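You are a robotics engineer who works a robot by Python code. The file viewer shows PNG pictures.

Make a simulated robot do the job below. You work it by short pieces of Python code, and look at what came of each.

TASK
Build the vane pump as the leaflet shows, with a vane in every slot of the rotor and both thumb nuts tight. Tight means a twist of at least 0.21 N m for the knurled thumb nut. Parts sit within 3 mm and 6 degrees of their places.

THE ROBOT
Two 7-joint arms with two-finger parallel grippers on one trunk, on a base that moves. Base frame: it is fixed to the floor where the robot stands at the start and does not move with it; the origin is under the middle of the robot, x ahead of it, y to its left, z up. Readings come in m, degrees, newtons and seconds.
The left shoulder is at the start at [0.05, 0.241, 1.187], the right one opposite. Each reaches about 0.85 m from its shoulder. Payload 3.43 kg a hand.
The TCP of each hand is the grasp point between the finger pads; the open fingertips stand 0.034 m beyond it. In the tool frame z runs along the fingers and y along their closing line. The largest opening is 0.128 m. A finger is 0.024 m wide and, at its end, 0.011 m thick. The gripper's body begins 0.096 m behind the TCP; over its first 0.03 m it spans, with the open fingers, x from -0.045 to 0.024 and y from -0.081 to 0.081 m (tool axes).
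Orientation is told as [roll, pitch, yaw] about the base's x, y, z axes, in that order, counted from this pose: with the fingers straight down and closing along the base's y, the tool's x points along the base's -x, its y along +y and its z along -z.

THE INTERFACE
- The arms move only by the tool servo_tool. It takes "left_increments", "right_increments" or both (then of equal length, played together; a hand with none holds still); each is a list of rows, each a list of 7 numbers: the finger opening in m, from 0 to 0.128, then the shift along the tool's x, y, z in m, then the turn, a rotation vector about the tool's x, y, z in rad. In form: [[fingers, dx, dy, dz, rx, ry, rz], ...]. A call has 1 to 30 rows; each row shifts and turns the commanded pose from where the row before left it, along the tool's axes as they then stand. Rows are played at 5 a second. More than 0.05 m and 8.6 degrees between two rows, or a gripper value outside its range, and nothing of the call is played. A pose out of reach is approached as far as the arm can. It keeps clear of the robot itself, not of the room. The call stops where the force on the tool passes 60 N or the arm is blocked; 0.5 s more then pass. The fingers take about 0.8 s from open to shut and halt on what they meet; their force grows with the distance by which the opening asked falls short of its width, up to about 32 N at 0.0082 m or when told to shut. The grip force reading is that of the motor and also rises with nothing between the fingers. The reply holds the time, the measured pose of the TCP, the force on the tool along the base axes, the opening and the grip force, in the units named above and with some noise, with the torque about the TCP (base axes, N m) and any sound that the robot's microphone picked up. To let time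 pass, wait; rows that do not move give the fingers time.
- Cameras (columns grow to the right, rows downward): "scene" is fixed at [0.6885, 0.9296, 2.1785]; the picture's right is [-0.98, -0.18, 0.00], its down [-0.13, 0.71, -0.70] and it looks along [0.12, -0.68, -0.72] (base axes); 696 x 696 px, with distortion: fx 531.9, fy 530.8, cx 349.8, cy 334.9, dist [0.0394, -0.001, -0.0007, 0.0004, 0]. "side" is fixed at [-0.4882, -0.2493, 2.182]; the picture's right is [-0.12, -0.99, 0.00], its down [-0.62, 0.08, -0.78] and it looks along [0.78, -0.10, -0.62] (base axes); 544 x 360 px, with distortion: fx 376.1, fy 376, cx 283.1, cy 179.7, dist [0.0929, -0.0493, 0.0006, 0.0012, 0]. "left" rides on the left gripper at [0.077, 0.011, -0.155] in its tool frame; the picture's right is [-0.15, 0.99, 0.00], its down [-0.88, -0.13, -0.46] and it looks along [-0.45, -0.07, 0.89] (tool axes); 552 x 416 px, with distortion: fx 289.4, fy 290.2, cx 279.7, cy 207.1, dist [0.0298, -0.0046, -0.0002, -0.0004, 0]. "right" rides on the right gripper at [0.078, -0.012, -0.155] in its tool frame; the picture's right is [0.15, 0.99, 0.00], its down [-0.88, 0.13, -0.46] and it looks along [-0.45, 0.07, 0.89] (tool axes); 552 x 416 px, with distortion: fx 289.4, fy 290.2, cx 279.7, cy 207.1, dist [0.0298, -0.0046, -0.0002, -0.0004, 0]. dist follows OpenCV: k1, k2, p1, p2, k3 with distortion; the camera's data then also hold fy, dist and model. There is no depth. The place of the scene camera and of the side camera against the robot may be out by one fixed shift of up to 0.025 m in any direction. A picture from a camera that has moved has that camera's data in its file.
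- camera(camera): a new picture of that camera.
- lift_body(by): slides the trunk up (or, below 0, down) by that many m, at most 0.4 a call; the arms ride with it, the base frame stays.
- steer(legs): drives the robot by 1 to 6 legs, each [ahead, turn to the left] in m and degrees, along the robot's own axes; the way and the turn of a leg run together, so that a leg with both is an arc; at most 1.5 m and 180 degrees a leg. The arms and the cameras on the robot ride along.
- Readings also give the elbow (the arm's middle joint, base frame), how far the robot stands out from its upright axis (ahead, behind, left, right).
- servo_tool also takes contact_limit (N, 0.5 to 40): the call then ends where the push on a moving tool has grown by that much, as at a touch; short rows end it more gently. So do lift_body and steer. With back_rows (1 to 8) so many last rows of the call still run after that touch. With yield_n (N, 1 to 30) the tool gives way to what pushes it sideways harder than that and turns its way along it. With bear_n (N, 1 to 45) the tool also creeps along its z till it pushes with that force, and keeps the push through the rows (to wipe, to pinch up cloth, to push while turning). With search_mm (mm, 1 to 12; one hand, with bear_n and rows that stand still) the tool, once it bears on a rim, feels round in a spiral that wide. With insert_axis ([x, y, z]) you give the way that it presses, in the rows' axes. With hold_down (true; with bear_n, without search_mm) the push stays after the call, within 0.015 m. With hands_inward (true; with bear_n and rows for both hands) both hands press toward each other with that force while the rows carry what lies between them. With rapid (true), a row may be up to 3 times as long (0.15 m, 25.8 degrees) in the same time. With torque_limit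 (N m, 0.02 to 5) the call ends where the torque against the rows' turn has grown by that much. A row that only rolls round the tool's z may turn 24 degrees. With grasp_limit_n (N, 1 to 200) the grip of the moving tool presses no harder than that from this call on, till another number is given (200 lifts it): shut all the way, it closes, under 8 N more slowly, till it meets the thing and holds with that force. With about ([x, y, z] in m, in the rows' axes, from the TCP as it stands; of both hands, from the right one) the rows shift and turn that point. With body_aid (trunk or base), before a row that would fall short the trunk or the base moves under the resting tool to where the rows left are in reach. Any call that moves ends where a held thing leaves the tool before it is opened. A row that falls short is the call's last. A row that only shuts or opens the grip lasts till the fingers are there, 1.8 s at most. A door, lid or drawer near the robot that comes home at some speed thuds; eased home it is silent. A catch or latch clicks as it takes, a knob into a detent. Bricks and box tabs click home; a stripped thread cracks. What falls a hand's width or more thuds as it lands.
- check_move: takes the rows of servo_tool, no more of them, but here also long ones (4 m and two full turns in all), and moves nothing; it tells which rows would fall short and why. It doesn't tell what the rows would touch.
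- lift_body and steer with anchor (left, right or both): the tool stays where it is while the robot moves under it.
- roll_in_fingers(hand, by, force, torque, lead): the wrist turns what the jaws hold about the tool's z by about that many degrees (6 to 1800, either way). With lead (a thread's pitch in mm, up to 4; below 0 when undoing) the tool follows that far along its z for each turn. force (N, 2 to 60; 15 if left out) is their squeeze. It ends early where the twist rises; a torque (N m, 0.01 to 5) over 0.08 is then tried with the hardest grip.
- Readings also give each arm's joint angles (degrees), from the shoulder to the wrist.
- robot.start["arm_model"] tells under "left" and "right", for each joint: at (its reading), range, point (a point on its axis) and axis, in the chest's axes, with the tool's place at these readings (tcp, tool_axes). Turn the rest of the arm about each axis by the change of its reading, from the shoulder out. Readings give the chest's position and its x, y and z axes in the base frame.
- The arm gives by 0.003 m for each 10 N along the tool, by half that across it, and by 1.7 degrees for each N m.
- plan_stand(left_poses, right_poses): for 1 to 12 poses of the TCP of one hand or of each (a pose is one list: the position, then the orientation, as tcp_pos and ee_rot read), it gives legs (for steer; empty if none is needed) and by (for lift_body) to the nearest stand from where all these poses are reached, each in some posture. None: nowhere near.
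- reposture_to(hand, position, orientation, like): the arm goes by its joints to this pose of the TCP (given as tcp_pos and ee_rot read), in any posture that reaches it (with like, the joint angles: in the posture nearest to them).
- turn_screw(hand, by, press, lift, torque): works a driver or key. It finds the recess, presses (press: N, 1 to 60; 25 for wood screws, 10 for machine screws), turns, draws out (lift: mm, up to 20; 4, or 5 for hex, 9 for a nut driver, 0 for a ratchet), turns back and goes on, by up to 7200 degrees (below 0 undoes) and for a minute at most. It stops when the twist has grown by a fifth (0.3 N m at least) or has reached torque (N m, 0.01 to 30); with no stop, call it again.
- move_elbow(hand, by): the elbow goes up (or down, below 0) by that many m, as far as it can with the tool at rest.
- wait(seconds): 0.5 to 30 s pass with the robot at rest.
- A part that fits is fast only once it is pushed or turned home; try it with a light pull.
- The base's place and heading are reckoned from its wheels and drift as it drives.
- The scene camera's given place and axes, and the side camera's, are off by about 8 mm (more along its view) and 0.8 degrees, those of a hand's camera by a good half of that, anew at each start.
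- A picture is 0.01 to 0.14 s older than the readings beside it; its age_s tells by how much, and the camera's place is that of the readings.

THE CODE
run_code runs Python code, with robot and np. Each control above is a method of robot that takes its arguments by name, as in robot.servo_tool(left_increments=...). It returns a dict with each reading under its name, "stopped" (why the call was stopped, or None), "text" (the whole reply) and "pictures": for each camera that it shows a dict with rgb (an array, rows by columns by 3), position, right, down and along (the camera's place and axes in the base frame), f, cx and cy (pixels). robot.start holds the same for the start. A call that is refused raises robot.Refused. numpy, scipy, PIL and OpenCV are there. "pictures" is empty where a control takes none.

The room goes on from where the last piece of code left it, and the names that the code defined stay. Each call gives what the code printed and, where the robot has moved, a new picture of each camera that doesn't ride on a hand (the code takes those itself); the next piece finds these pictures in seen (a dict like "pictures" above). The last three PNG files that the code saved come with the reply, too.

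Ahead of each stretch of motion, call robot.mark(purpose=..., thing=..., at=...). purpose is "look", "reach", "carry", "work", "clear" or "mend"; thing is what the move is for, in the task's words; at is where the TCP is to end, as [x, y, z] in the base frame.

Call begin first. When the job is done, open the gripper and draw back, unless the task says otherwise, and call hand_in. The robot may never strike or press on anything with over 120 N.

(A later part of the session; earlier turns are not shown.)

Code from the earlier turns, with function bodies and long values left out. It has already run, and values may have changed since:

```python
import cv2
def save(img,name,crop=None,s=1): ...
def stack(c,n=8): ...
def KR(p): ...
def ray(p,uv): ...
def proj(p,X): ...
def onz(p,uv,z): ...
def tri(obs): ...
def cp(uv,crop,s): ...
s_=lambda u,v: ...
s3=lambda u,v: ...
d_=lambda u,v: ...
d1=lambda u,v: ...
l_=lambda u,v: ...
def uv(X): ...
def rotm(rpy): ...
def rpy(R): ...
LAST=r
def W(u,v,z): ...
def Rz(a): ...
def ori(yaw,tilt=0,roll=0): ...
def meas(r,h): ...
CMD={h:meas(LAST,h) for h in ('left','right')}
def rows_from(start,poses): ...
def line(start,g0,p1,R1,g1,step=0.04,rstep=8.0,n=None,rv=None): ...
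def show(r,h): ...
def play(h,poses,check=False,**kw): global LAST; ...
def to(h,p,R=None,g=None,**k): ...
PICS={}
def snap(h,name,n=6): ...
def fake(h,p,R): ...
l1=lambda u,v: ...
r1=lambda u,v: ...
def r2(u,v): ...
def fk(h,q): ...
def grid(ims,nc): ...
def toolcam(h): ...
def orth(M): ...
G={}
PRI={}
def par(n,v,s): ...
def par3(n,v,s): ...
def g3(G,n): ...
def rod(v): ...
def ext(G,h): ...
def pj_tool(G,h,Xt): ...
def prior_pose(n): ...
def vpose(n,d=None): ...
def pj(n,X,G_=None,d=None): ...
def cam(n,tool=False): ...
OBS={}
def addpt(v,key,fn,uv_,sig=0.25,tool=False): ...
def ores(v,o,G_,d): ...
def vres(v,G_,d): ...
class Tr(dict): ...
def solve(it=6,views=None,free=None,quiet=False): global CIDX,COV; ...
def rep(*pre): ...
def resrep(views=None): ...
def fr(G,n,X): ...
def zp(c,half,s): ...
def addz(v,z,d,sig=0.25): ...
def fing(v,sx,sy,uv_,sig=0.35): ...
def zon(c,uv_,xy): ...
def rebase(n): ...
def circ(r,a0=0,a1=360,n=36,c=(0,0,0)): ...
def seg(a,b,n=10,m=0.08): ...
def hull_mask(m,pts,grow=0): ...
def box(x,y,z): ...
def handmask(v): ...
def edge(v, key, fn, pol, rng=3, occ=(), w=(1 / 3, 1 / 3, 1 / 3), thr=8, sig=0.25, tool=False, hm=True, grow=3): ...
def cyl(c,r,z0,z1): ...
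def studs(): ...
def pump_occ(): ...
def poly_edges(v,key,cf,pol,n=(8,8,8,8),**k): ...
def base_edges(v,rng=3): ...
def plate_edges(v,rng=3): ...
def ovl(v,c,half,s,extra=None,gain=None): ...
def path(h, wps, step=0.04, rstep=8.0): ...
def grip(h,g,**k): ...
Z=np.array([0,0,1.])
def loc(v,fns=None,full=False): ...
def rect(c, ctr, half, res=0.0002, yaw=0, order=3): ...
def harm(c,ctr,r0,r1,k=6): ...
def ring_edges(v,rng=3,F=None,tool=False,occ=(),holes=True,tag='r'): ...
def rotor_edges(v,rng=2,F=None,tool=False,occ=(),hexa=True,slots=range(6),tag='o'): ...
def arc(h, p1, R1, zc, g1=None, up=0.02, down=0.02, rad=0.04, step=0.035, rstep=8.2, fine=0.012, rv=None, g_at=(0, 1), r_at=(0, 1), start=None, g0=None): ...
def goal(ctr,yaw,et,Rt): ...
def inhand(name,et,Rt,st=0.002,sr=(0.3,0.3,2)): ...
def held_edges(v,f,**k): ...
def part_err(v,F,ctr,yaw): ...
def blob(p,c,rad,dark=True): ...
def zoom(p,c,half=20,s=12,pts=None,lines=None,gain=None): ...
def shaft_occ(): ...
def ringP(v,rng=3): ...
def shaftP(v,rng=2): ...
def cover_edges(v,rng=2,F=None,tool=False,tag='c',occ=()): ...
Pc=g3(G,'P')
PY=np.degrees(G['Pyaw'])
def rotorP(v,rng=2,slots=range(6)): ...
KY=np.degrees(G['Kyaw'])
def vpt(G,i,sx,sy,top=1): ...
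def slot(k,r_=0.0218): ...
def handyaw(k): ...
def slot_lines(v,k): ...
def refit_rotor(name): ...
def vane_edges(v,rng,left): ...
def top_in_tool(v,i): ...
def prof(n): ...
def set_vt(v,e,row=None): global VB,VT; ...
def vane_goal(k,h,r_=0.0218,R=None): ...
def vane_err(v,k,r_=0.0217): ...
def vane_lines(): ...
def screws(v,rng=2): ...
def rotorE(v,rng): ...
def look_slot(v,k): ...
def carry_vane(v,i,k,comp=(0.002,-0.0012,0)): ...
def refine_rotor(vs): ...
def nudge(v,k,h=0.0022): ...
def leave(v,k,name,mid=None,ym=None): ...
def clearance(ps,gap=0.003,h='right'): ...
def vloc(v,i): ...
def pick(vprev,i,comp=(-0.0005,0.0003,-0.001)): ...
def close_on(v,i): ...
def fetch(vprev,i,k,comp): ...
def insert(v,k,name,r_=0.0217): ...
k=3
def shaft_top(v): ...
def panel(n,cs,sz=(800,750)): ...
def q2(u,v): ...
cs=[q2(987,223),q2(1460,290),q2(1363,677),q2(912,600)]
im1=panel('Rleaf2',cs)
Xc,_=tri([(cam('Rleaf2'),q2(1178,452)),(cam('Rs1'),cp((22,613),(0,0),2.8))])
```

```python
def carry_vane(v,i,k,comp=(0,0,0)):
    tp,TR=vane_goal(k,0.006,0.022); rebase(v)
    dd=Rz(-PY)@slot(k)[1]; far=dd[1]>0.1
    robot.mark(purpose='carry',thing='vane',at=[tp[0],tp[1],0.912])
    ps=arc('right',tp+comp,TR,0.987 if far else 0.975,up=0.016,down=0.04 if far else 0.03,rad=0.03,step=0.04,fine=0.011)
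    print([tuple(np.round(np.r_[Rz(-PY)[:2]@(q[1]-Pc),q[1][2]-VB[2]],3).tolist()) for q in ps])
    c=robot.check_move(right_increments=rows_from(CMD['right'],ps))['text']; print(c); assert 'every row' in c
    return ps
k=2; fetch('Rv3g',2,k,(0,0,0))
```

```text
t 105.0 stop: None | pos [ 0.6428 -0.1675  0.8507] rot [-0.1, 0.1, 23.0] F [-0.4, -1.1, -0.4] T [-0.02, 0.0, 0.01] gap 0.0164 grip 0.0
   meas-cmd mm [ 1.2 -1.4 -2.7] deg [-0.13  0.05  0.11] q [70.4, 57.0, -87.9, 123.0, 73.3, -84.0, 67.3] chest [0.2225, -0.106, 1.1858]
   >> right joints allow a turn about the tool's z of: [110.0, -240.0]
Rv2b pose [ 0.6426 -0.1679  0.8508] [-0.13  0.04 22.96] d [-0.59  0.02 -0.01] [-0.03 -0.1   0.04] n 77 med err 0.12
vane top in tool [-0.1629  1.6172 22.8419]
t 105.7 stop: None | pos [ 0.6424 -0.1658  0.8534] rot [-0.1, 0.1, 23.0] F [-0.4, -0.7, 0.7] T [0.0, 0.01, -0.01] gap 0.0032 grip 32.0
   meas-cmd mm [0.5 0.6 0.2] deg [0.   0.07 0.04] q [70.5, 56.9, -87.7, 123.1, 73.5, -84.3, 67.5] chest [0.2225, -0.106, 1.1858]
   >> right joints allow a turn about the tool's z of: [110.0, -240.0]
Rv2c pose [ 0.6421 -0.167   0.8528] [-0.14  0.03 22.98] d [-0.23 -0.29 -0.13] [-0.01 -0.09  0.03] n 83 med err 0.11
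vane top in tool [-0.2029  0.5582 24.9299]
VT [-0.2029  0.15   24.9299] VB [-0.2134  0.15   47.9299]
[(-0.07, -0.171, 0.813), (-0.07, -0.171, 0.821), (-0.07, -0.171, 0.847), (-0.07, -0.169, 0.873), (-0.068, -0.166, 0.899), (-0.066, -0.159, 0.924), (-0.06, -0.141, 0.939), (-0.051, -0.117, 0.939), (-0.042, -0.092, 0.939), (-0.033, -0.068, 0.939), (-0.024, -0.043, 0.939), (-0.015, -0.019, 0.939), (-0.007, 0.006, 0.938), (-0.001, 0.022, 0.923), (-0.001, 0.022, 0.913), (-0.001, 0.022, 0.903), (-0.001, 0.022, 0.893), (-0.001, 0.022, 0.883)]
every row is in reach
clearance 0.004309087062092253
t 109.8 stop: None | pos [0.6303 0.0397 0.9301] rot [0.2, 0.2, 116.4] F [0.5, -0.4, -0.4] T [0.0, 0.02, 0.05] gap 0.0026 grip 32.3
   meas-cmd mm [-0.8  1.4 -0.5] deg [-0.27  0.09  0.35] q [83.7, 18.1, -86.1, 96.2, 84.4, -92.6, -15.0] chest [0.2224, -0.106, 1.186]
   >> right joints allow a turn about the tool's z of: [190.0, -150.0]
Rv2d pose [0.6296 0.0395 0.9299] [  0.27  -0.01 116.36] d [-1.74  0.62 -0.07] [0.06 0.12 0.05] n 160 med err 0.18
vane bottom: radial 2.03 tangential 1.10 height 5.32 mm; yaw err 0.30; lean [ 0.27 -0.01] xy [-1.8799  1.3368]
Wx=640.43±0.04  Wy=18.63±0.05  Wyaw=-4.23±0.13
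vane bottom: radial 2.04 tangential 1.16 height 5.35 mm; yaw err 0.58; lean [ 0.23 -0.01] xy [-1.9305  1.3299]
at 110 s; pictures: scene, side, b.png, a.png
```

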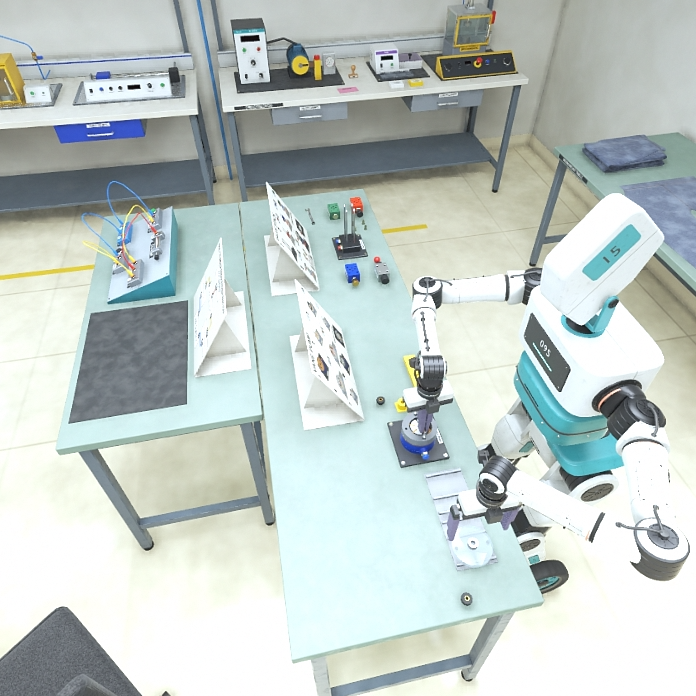

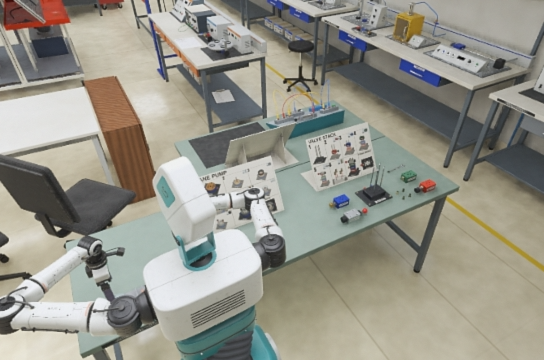

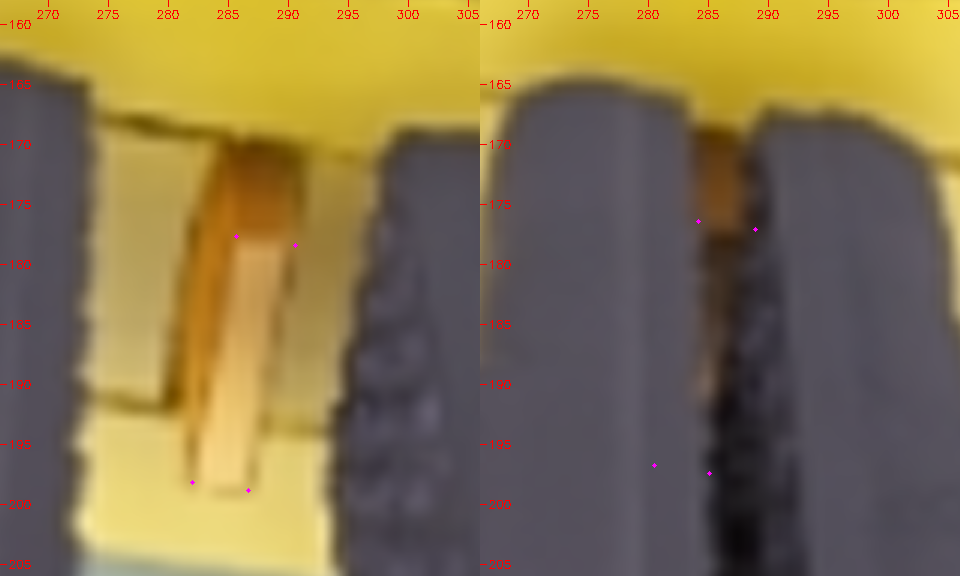

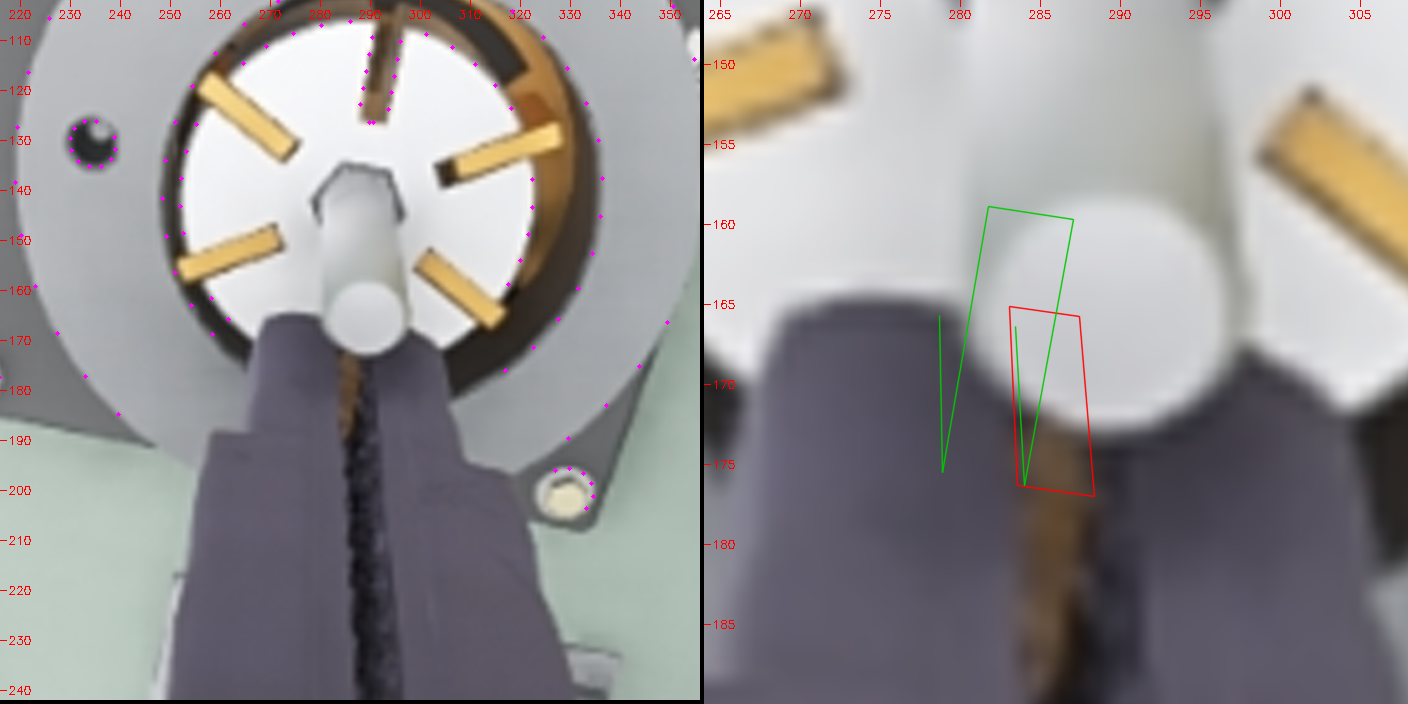

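```python
set_vt('Rv2c',top_in_tool('Rv2c',2),177.2)
r,b=insert('Rv2d',k,'Rv2e',0.022)
```

```text
VT [-0.6032  0.15   24.9299] VB [-0.6138  0.15   47.9299]
vane bottom: radial 2.14 tangential 1.16 height 5.35 mm; yaw err 0.58; lean [ 0.23 -0.01] xy [-1.9778  1.4185]
t 112.4 stop: None | pos [0.633  0.0379 0.9141] rot [0.1, 0.1, 116.3] F [-0.3, -0.3, -0.4] T [0.01, 0.03, -0.01] gap 0.0026 grip 32.1
   meas-cmd mm [ 1.6 -0.1  1.8] deg [-0.04 -0.17 -0.05] q [81.9, 18.4, -87.2, 95.8, 82.6, -91.1, -15.6] chest [0.2225, -0.106, 1.186]
   >> right joints allow a turn about the tool's z of: [190.0, -150.0]
Rv2e pose [0.6313 0.0381 0.9129] [  0.2   -0.1  116.36] d [-2.47  1.23  0.03] [0.08 0.13 0.05] n 136 med err 0.22
vane bottom: radial 0.49 tangential 0.04 height -11.64 mm; yaw err 0.59; lean [ 0.2 -0.1] xy [-0.2511  0.424 ]
at 112 s; pictures: scene, side, a.png
```

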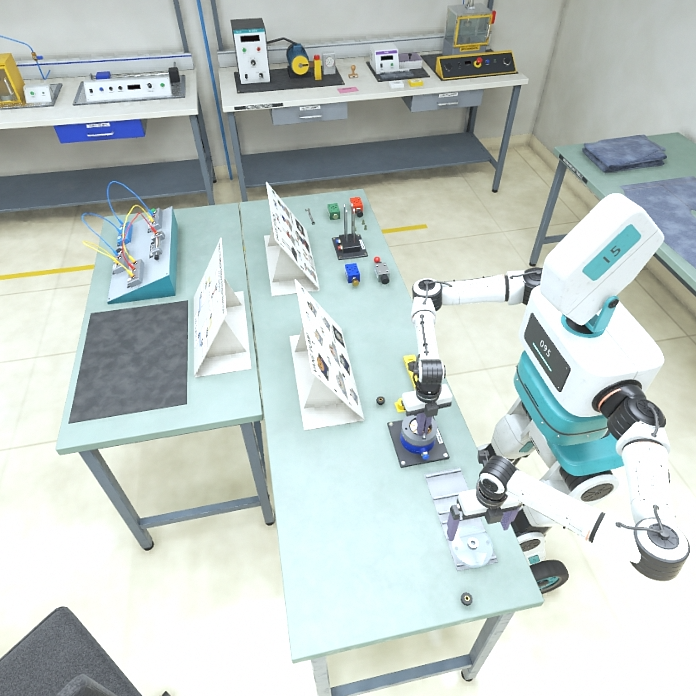

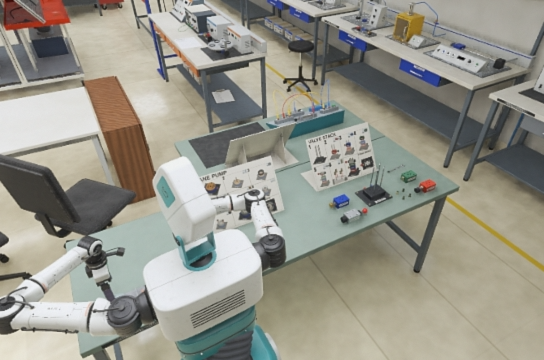

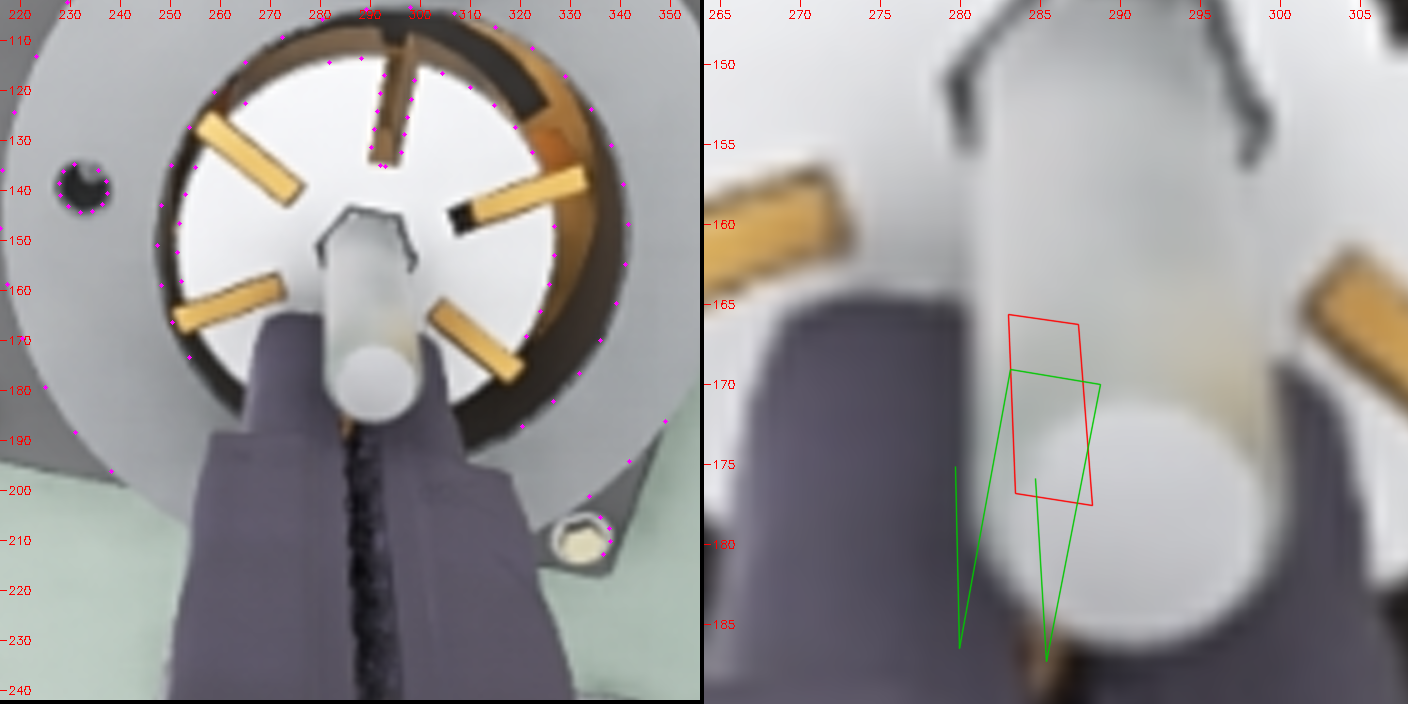

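```python
mid=Pc+Rz(PY)@np.array([-0.052,-0.112,0]); mid[2]=0.945
leave('Rv2e',2,'Rv2g',mid,KY+6)
shaft_top('Rv2g')
```

```text
clearance 0.004644536461083123
t 116.6 stop: None | pos [ 0.6359 -0.1067  0.9448] rot [-0.2, 0.0, 28.9] F [-0.4, -0.5, 0.6] T [0.0, 0.01, 0.01] gap 0.0138 grip 0.1
   meas-cmd mm [-0.  -1.2 -0.2] deg [-0.18 -0.1   0.01] q [82.9, 45.7, -83.1, 120.7, 86.5, -94.2, 69.3] chest [0.222, -0.1058, 1.1856]
   >> right joints allow a turn about the tool's z of: [100.0, -240.0]
Rv2g pose [ 0.636  -0.1075  0.9433] [-0.15 -0.17 28.84] d [-0.21 -0.39 -1.07] [ 0.12 -0.12 -0.03] n 140 med err 0.1
Wx=640.40±0.11  Wy=18.62±0.11  Wyaw=-3.27±0.37
shaft top - bore mm [ 0.3736  1.9173 69.9155]
at 117 s; pictures: scene, side, a.png
```

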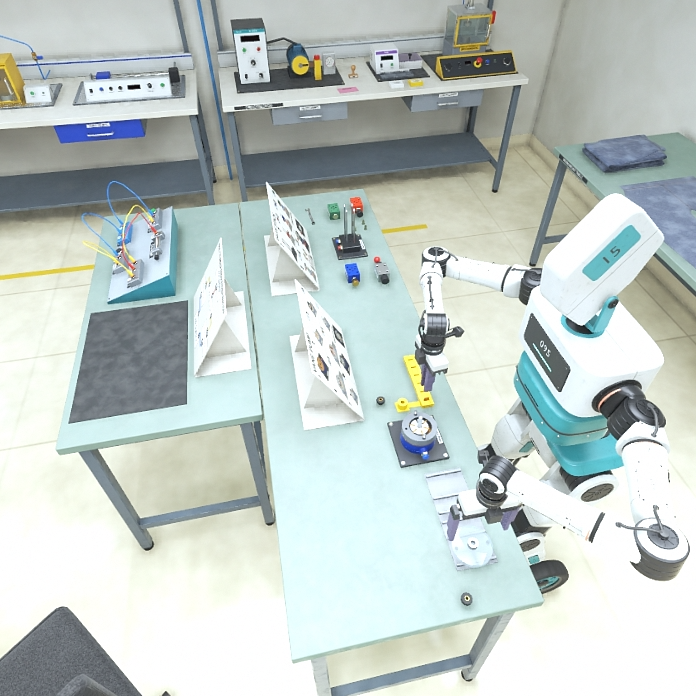

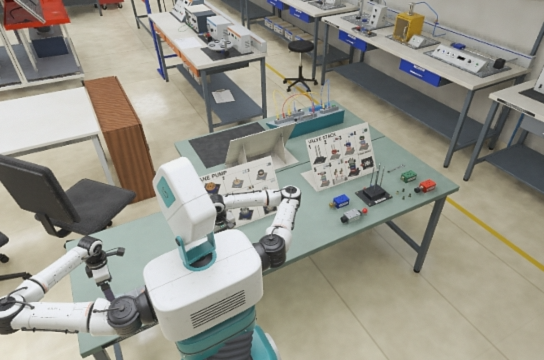

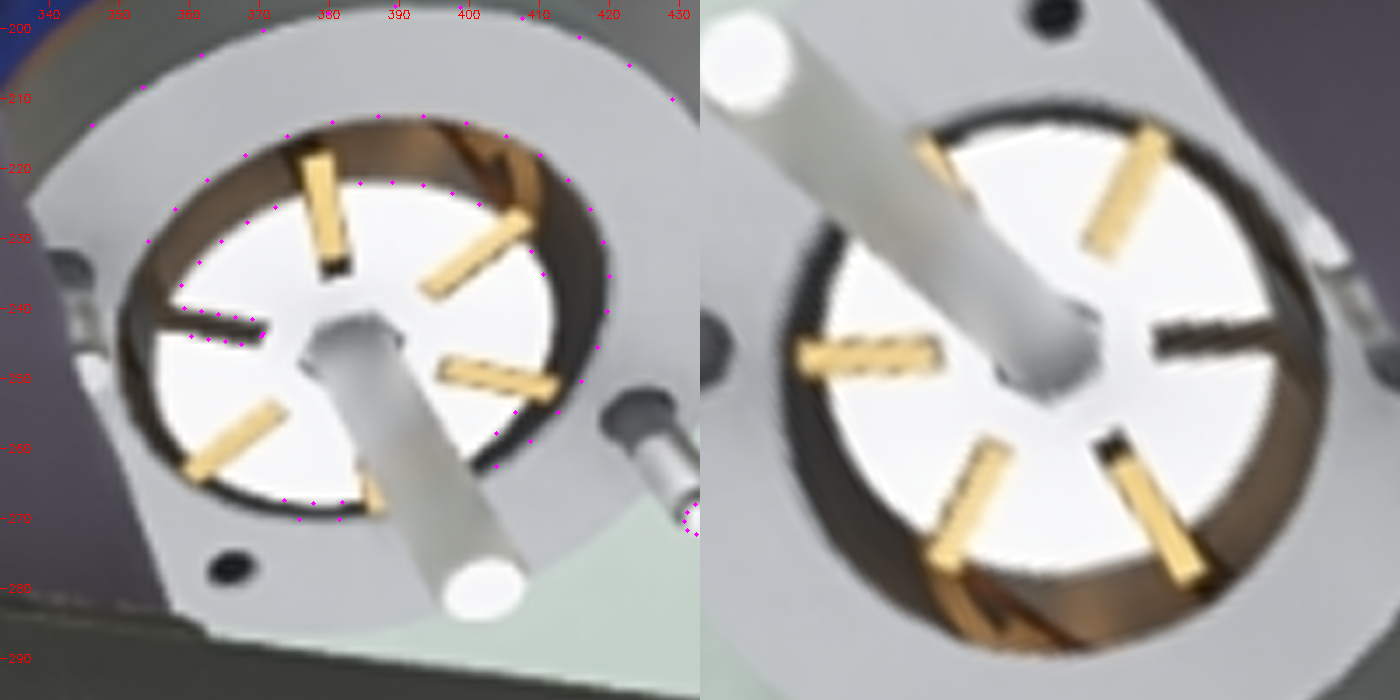

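```python
G['Wyaw']=np.radians(-4.0)
k=5; fetch('Rv2g',1,k,(0.001,-0.0008,0))
```

```text
t 118.3 stop: None | pos [ 0.6268 -0.1323  0.8548] rot [-0.2, -0.1, 23.1] F [-0.4, 0.0, 0.1] T [0.03, 0.01, 0.02] gap 0.0166 grip 0.0
   meas-cmd mm [-0.8  0.6  1.4] deg [-0.15 -0.17  0.21] q [72.0, 49.7, -89.0, 122.2, 73.3, -85.7, 73.4] chest [0.2221, -0.1059, 1.1856]
   >> right joints allow a turn about the tool's z of: [100.0, -250.0]
Rv1b pose [ 0.6276 -0.1318  0.854 ] [-0.21 -0.08 23.24] d [ 0.3   0.46 -0.75] [ 0.01 -0.05  0.09] n 85 med err 0.1
vane top in tool [ 0.204  -1.3447 26.0559]
t 119.2 stop: None | pos [ 0.6285 -0.1328  0.8541] rot [-0.4, -0.1, 22.8] F [0.1, -1.6, -0.7] T [-0.02, -0.03, 0.0] gap 0.0029 grip 32.0
   meas-cmd mm [0.3 0.3 0.9] deg [-0.17 -0.09 -0.44] q [72.0, 49.8, -89.0, 122.2, 73.2, -85.7, 73.8] chest [0.2221, -0.1059, 1.1856]
   >> right joints allow a turn about the tool's z of: [100.0, -250.0]
Rv1c pose [ 0.628  -0.1323  0.8536] [-0.26 -0.06 22.69] d [-0.78  0.24  0.03] [ 0.12 -0.01 -0.04] n 87 med err 0.12
vane top in tool [ 0.2822 -0.7304 25.6877]
VT [ 0.2822  0.15   25.6877] VB [ 0.3048  0.15   48.6877]
[(-0.07, -0.134, 0.813), (-0.07, -0.134, 0.821), (-0.07, -0.133, 0.84), (-0.069, -0.133, 0.859), (-0.068, -0.131, 0.877), (-0.066, -0.128, 0.896), (-0.063, -0.123, 0.913), (-0.056, -0.112, 0.926), (-0.045, -0.096, 0.926), (-0.035, -0.08, 0.926), (-0.025, -0.064, 0.926), (-0.015, -0.048, 0.926), (-0.005, -0.033, 0.925), (0.002, -0.022, 0.913), (0.002, -0.022, 0.903), (0.002, -0.022, 0.893), (0.002, -0.022, 0.883)]
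every row is in reach
clearance 0.004569888030678631
t 123.1 stop: None | pos [ 0.6503 -0.0017  0.9313] rot [0.3, -0.1, 116.2] F [0.2, 0.1, -0.1] T [-0.01, 0.0, 0.01] gap 0.0028 grip 31.7
   meas-cmd mm [-0.7 -0.1 -0. ] deg [-0.04  0.31  0.2 ] q [84.6, 26.2, -86.0, 100.9, 85.9, -92.5, -18.1] chest [0.2231, -0.1049, 1.1821]
   >> right joints allow a turn about the tool's z of: [190.0, -150.0]
Rv1d pose [ 0.6506 -0.0021  0.9312] [  0.31  -0.2  116.16] d [-0.98  0.49 -0.03] [0.1  0.07 0.04] n 110 med err 0.17
vane bottom: radial 1.51 tangential -0.36 height 5.88 mm; yaw err 0.16; lean [ 0.31 -0.2 ] xy [ 0.3357 -1.5158]
Wx=640.60±0.08  Wy=18.57±0.10  Wyaw=-3.64±0.35
vane bottom: radial 1.37 tangential -0.65 height 5.88 mm; yaw err -0.20; lean [ 0.32 -0.2 ] xy [ 0.0297 -1.5178]
at 123 s; pictures: scene, side, b.png, a.png
```

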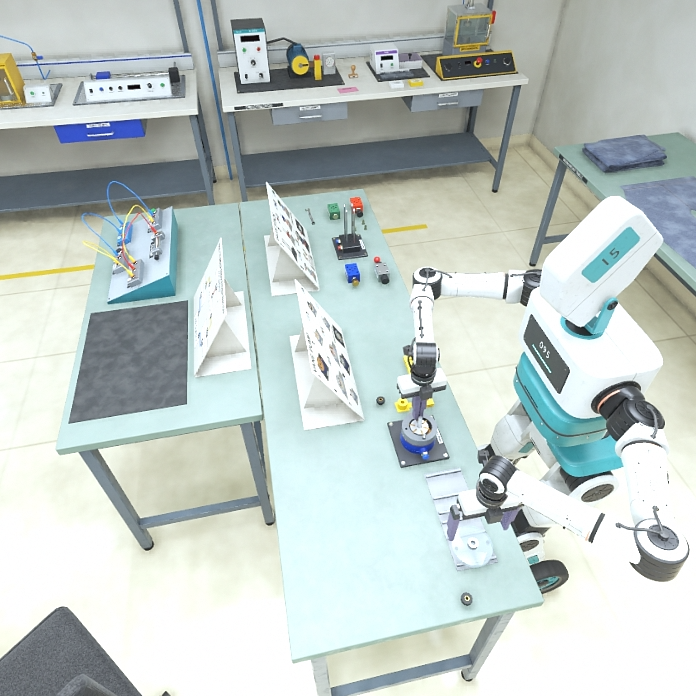

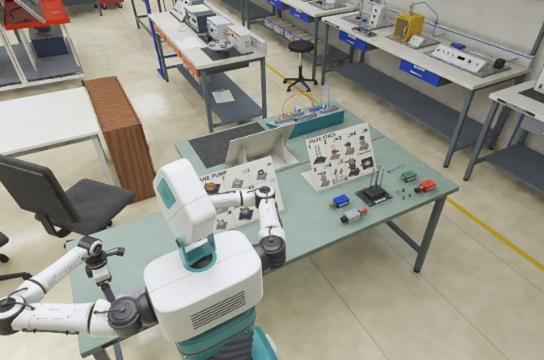

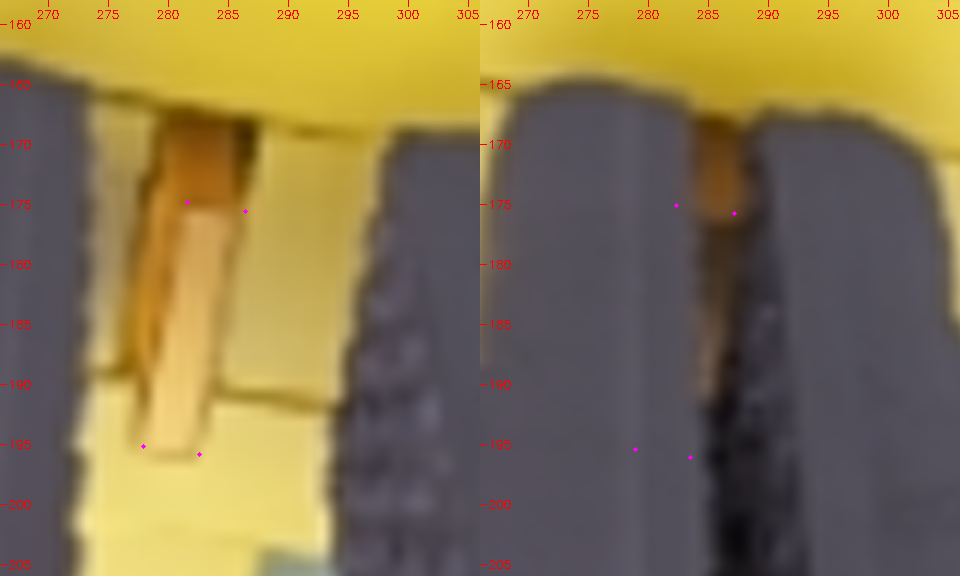

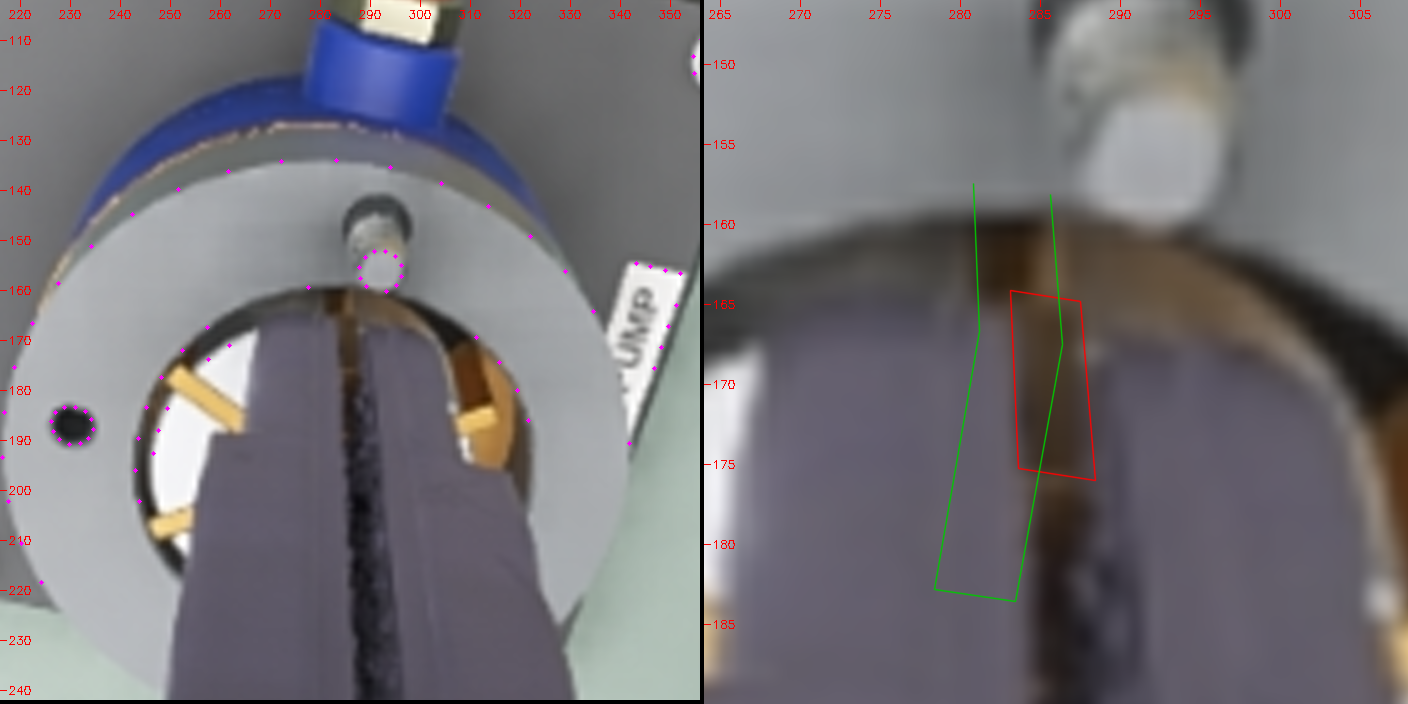

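```python
set_vt('Rv1c',top_in_tool('Rv1c',1),176.1)
v='Rv1d'; b=vane_err(v,k,0.0222); rebase(v); p0,R0=CMD['right']; t=p0-b
tg=np.cross(Z,slot(k)[1]); end=np.r_[t[:2],G['Wz']+0.034+0.0017]-tg*0.0014
ps=path('right',[(t+Z*0.0025,None,None,0.0018),(t-Z*0.003,None,None,0.0014),(end,Rz(-2.5)@R0,None,0.003)]); ps.append(ps[-1])
r=play('right',ps,contact_limit=3); b=look_slot('Rv1e',k)
```

```text
VT [-0.0778  0.15   25.6877] VB [-0.0552  0.15   48.6877]
vane bottom: radial 0.51 tangential -0.65 height 5.89 mm; yaw err -0.20; lean [ 0.32 -0.2 ] xy [-0.351  -0.7466]
t 125.5 stop: None | pos [ 0.6498 -0.0019  0.9133] rot [0.3, -0.1, 114.1] F [-0.1, 0.5, -0.1] T [-0.01, -0.01, -0.01] gap 0.0028 grip 32.2
   meas-cmd mm [0.1 0.1 1. ] deg [-0.08 -0.06  0.44] q [82.8, 26.2, -87.0, 100.8, 83.9, -91.0, -16.0] chest [0.2232, -0.1049, 1.182]
   >> right joints allow a turn about the tool's z of: [190.0, -150.0]
Rv1e pose [ 0.6497 -0.0021  0.9131] [  0.35  -0.26 114.06] d [-1.    0.73  0.43] [ 0.08  0.13 -0.02] n 98 med err 0.17
vane bottom: radial 0.57 tangential -1.42 height -12.17 mm; yaw err -2.29; lean [ 0.35 -0.26] xy [-1.0223 -1.1444]
at 126 s; pictures: scene, side, a.png
```

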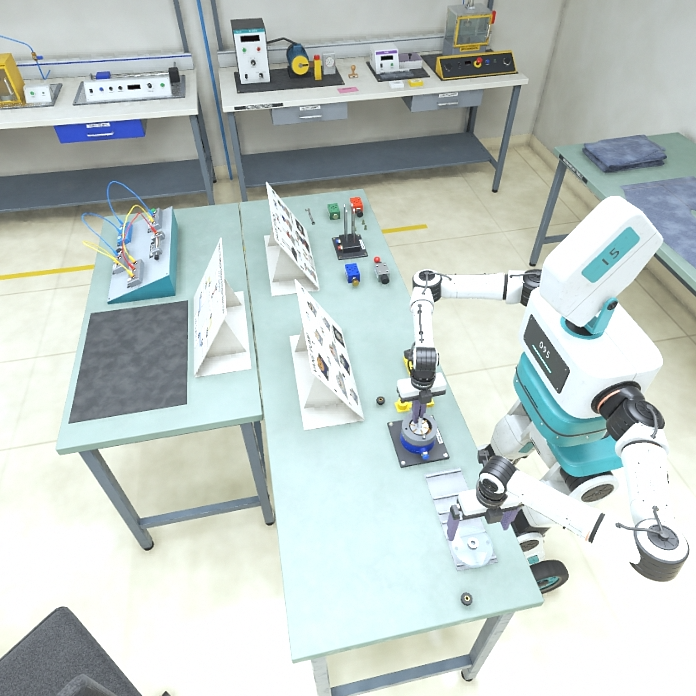

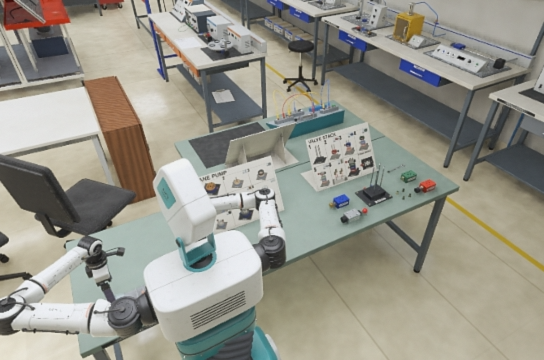

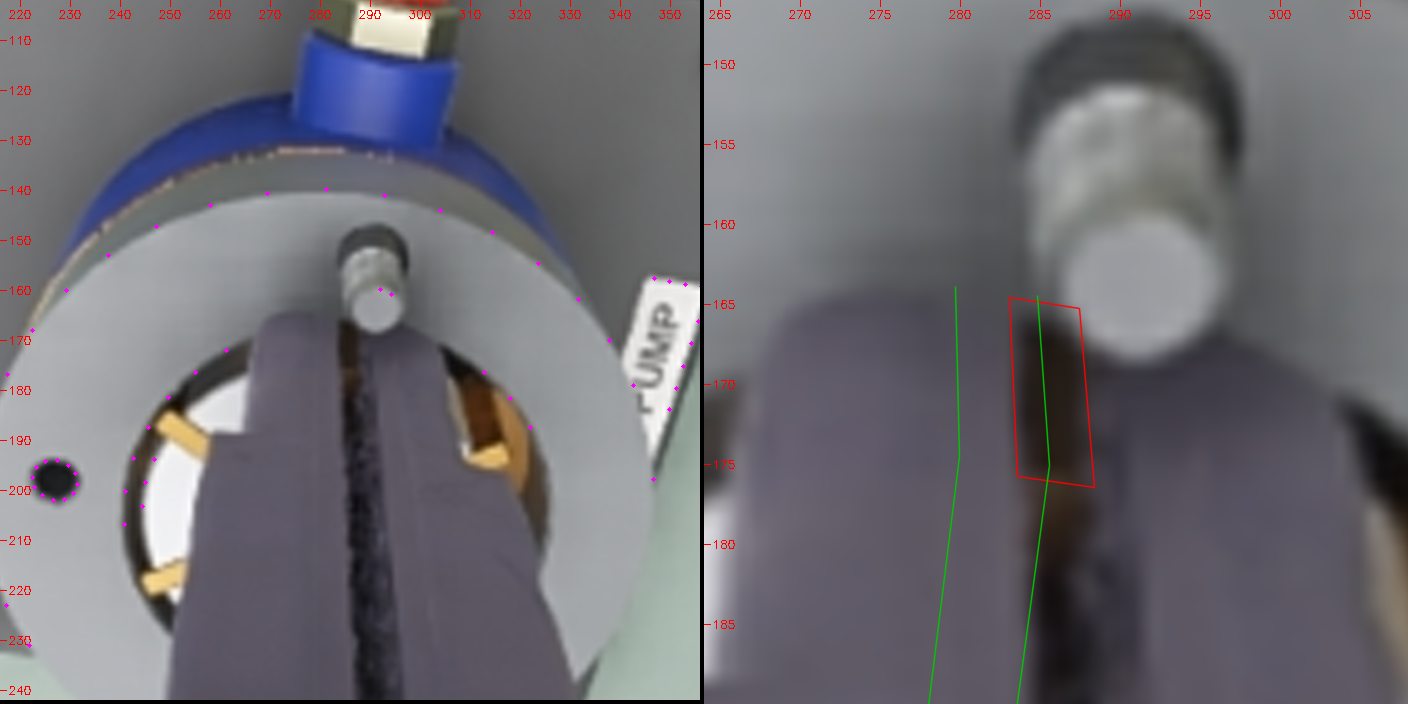

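```python
mid=Pc+Rz(PY)@np.array([0.02,-0.115,0]); mid[2]=0.965
G['Wyaw']=np.radians(-6)
def refit_rotor(name):
    for vv in OBS:
        for key in [q for q in OBS[vv] if q.startswith('w')]: OBS[vv].pop(key)
    for i in range(3):
        rotorP(name,2,[])
        for s in range(6):
            Q=Rz(60*s).T
            for sg in (-1,1):
                a,b=((0.017,-0.0019,0),(0.026,-0.0019,0)) if sg<0 else ((0.026,0.0019,0),(0.017,0.0019,0))
                edge(name,'wV%d%d'%(s,sg),lambda G,Q=Q,a=a,b=b:fr(G,'W',seg(a,b,4,.1)@Q),1,2,occ=shaft_occ(),w=(0,0,1),thr=18,grow=2,sig=.35)
        solve(3,[name],free=['Wx','Wy','Wyaw'],quiet=True)
    rep('W')
    c=pj(name,g3(G,'W'))[0]
    save(grid([ovl(name,c,50,7),rect(cam(name),g3(G,'W'),0.042,0.00012,PY)],2),'a.png')
leave('Rv1e',5,'Rv1g',mid,KY+22)
shaft_top('Rv1g')
save(zoom(PICS['Rv1g'],pj('Rv1g',g3(G,'N1'))[0],25,12,pts=pj('Rv1g',g3(G,'N1'))),'b.png')
```

```text
clearance 0.004770369508464762
t 129.1 stop: None | pos [ 0.7029 -0.0804  0.9649] rot [0.1, -0.3, 44.6] F [0.3, 0.3, 0.6] T [-0.01, 0.02, -0.02] gap 0.0137 grip 0.0
   meas-cmd mm [-0.5 -0.1 -0.1] deg [ 0.28 -0.14 -0.29] q [86.3, 40.5, -81.6, 104.3, 88.6, -96.3, 42.5] chest [0.2223, -0.1065, 1.1814]
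   >> right joints allow a turn about the tool's z of: [130.0, -210.0]
Rv1g pose [ 0.7023 -0.0801  0.9662] [ 0.17 -0.42 45.27] d [-0.84  0.88  1.45] [0.17 0.02 0.69] n 153 med err 0.16
Wx=640.26±0.07  Wy=18.30±0.08  Wyaw=-5.56±0.18
shaft top - bore mm [-0.4011  0.3606 69.9155]
at 129 s; pictures: scene, side, a.png, b.png
```

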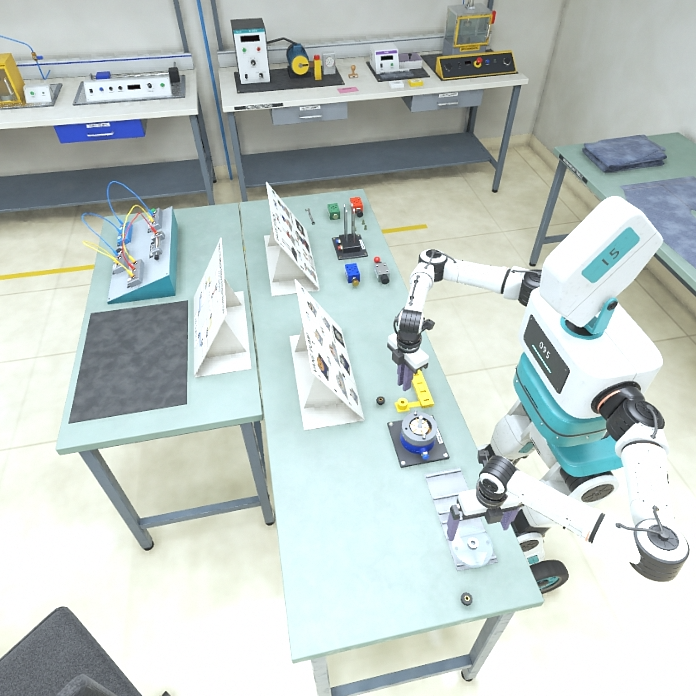

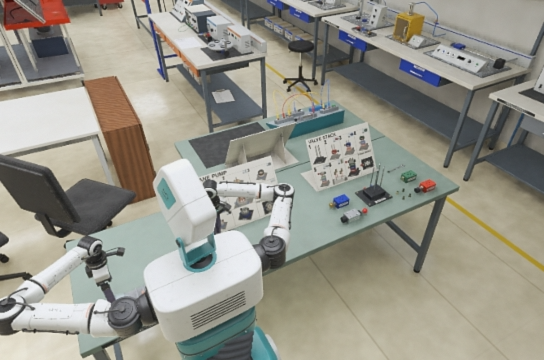

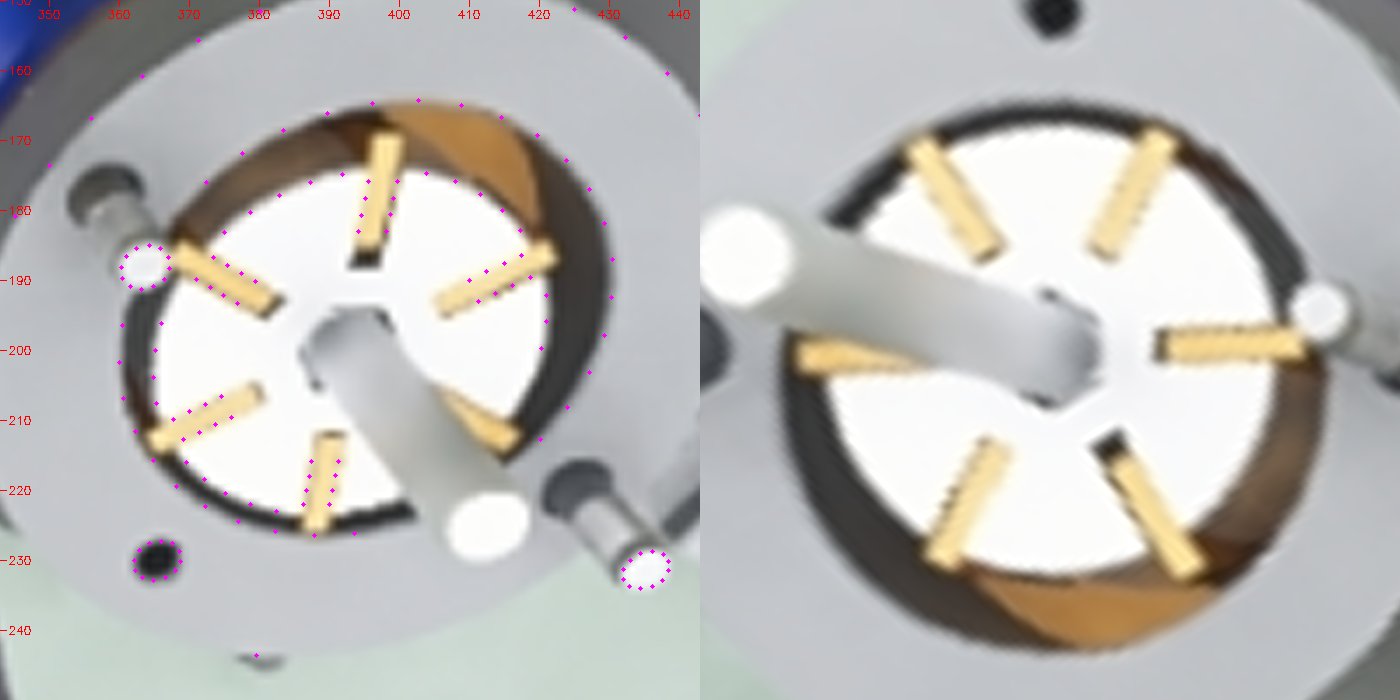

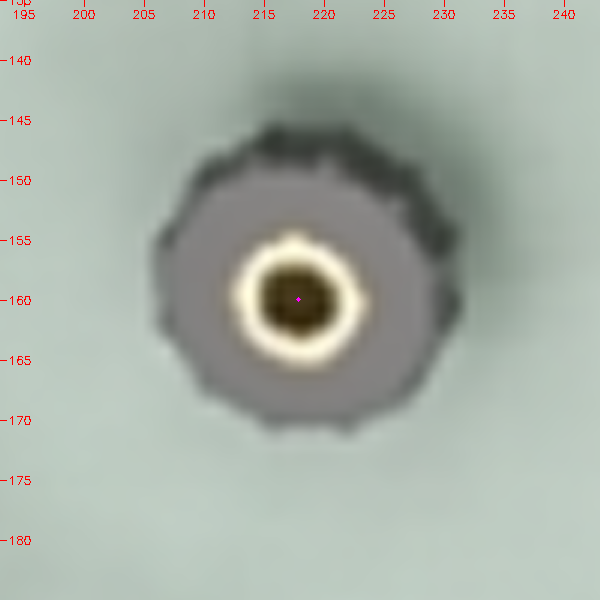

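```python
addz('Rv1g',zp(pj('Rv1g',g3(G,'N1'))[0],25,12),dict(N1=(299,301)))
CMD['right']=prior_pose('Rv1g')
wp=Pc+Rz(PY)@np.array([0.055,-0.225,0]); wp[2]=0.95
robot.mark(purpose='clear',thing='vane',at=list(wp))
ps=to('right',wp,ori(KY+22),0.044); ps+=[ps[-1]]
r=play('right',ps); snap('right','Rn0',10)
snap('left','Lc2',12)
for v in ('Lc1','Lc2'): print(v,prior_pose(v)[0],rpy(prior_pose(v)[1]))
def cover_lines(v,F=None,tool=False):
    F=F or (lambda G,X:fr(G,'C',X)); f=(lambda X:pj_tool(G,PICS[v]['hand'],X)) if tool else (lambda X:pj(v,X))
    return [f(F(G,circ(0.052,0,359,90,c=(0,0,-G['Cbh'])))),f(F(G,circ(0.052,0,359,90,c=(0,0,-G['Cbh']-G['Ct'])))),f(F(G,circ(0.0045,0,359,c=(0,0.043,-G['Cbh'])))),f(F(G,circ(0.0045,0,359,c=(0,-0.043,-G['Cbh'])))),f(F(G,circ(G['Cbr'],0,359)))]
loc('Lc2',[cover_edges])
save(zoom(PICS['Lc2'],(281,148),(62,60),10,lines=cover_lines('Lc2'),gain=(120,255)),'a.png')
save(zoom(PICS['Lc2'],(276,150),(276,150),2),'b.png')
```

```text
t 130.3 stop: None | pos [ 0.7779 -0.1675  0.9516] rot [0.0, 0.1, 45.0] F [0.2, -0.5, -0.6] T [0.01, -0.01, -0.02] gap 0.0439 grip 0.1
   meas-cmd mm [-0.5  0.5  1.6] deg [-0.07  0.07  0.11] q [84.8, 51.9, -82.4, 96.5, 87.3, -93.9, 22.9] chest [0.223, -0.1061, 1.1854]
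   >> right joints allow a turn about the tool's z of: [150.0, -190.0]
Lc1 [0.471  0.3203 0.9358] [ -0.1219   0.147  112.8853]
Lc2 [0.4698 0.3204 0.9372] [ -0.0714   0.1848 112.6324]
Lc2 pose [0.47   0.3197 0.9372] [ -0.07   0.2  112.63] d [ 0.22 -0.72 -0.05] [-0.01 -0.    0.  ] n 40 med err 0.18
at 130 s; pictures: scene, side, a.png, b.png
```

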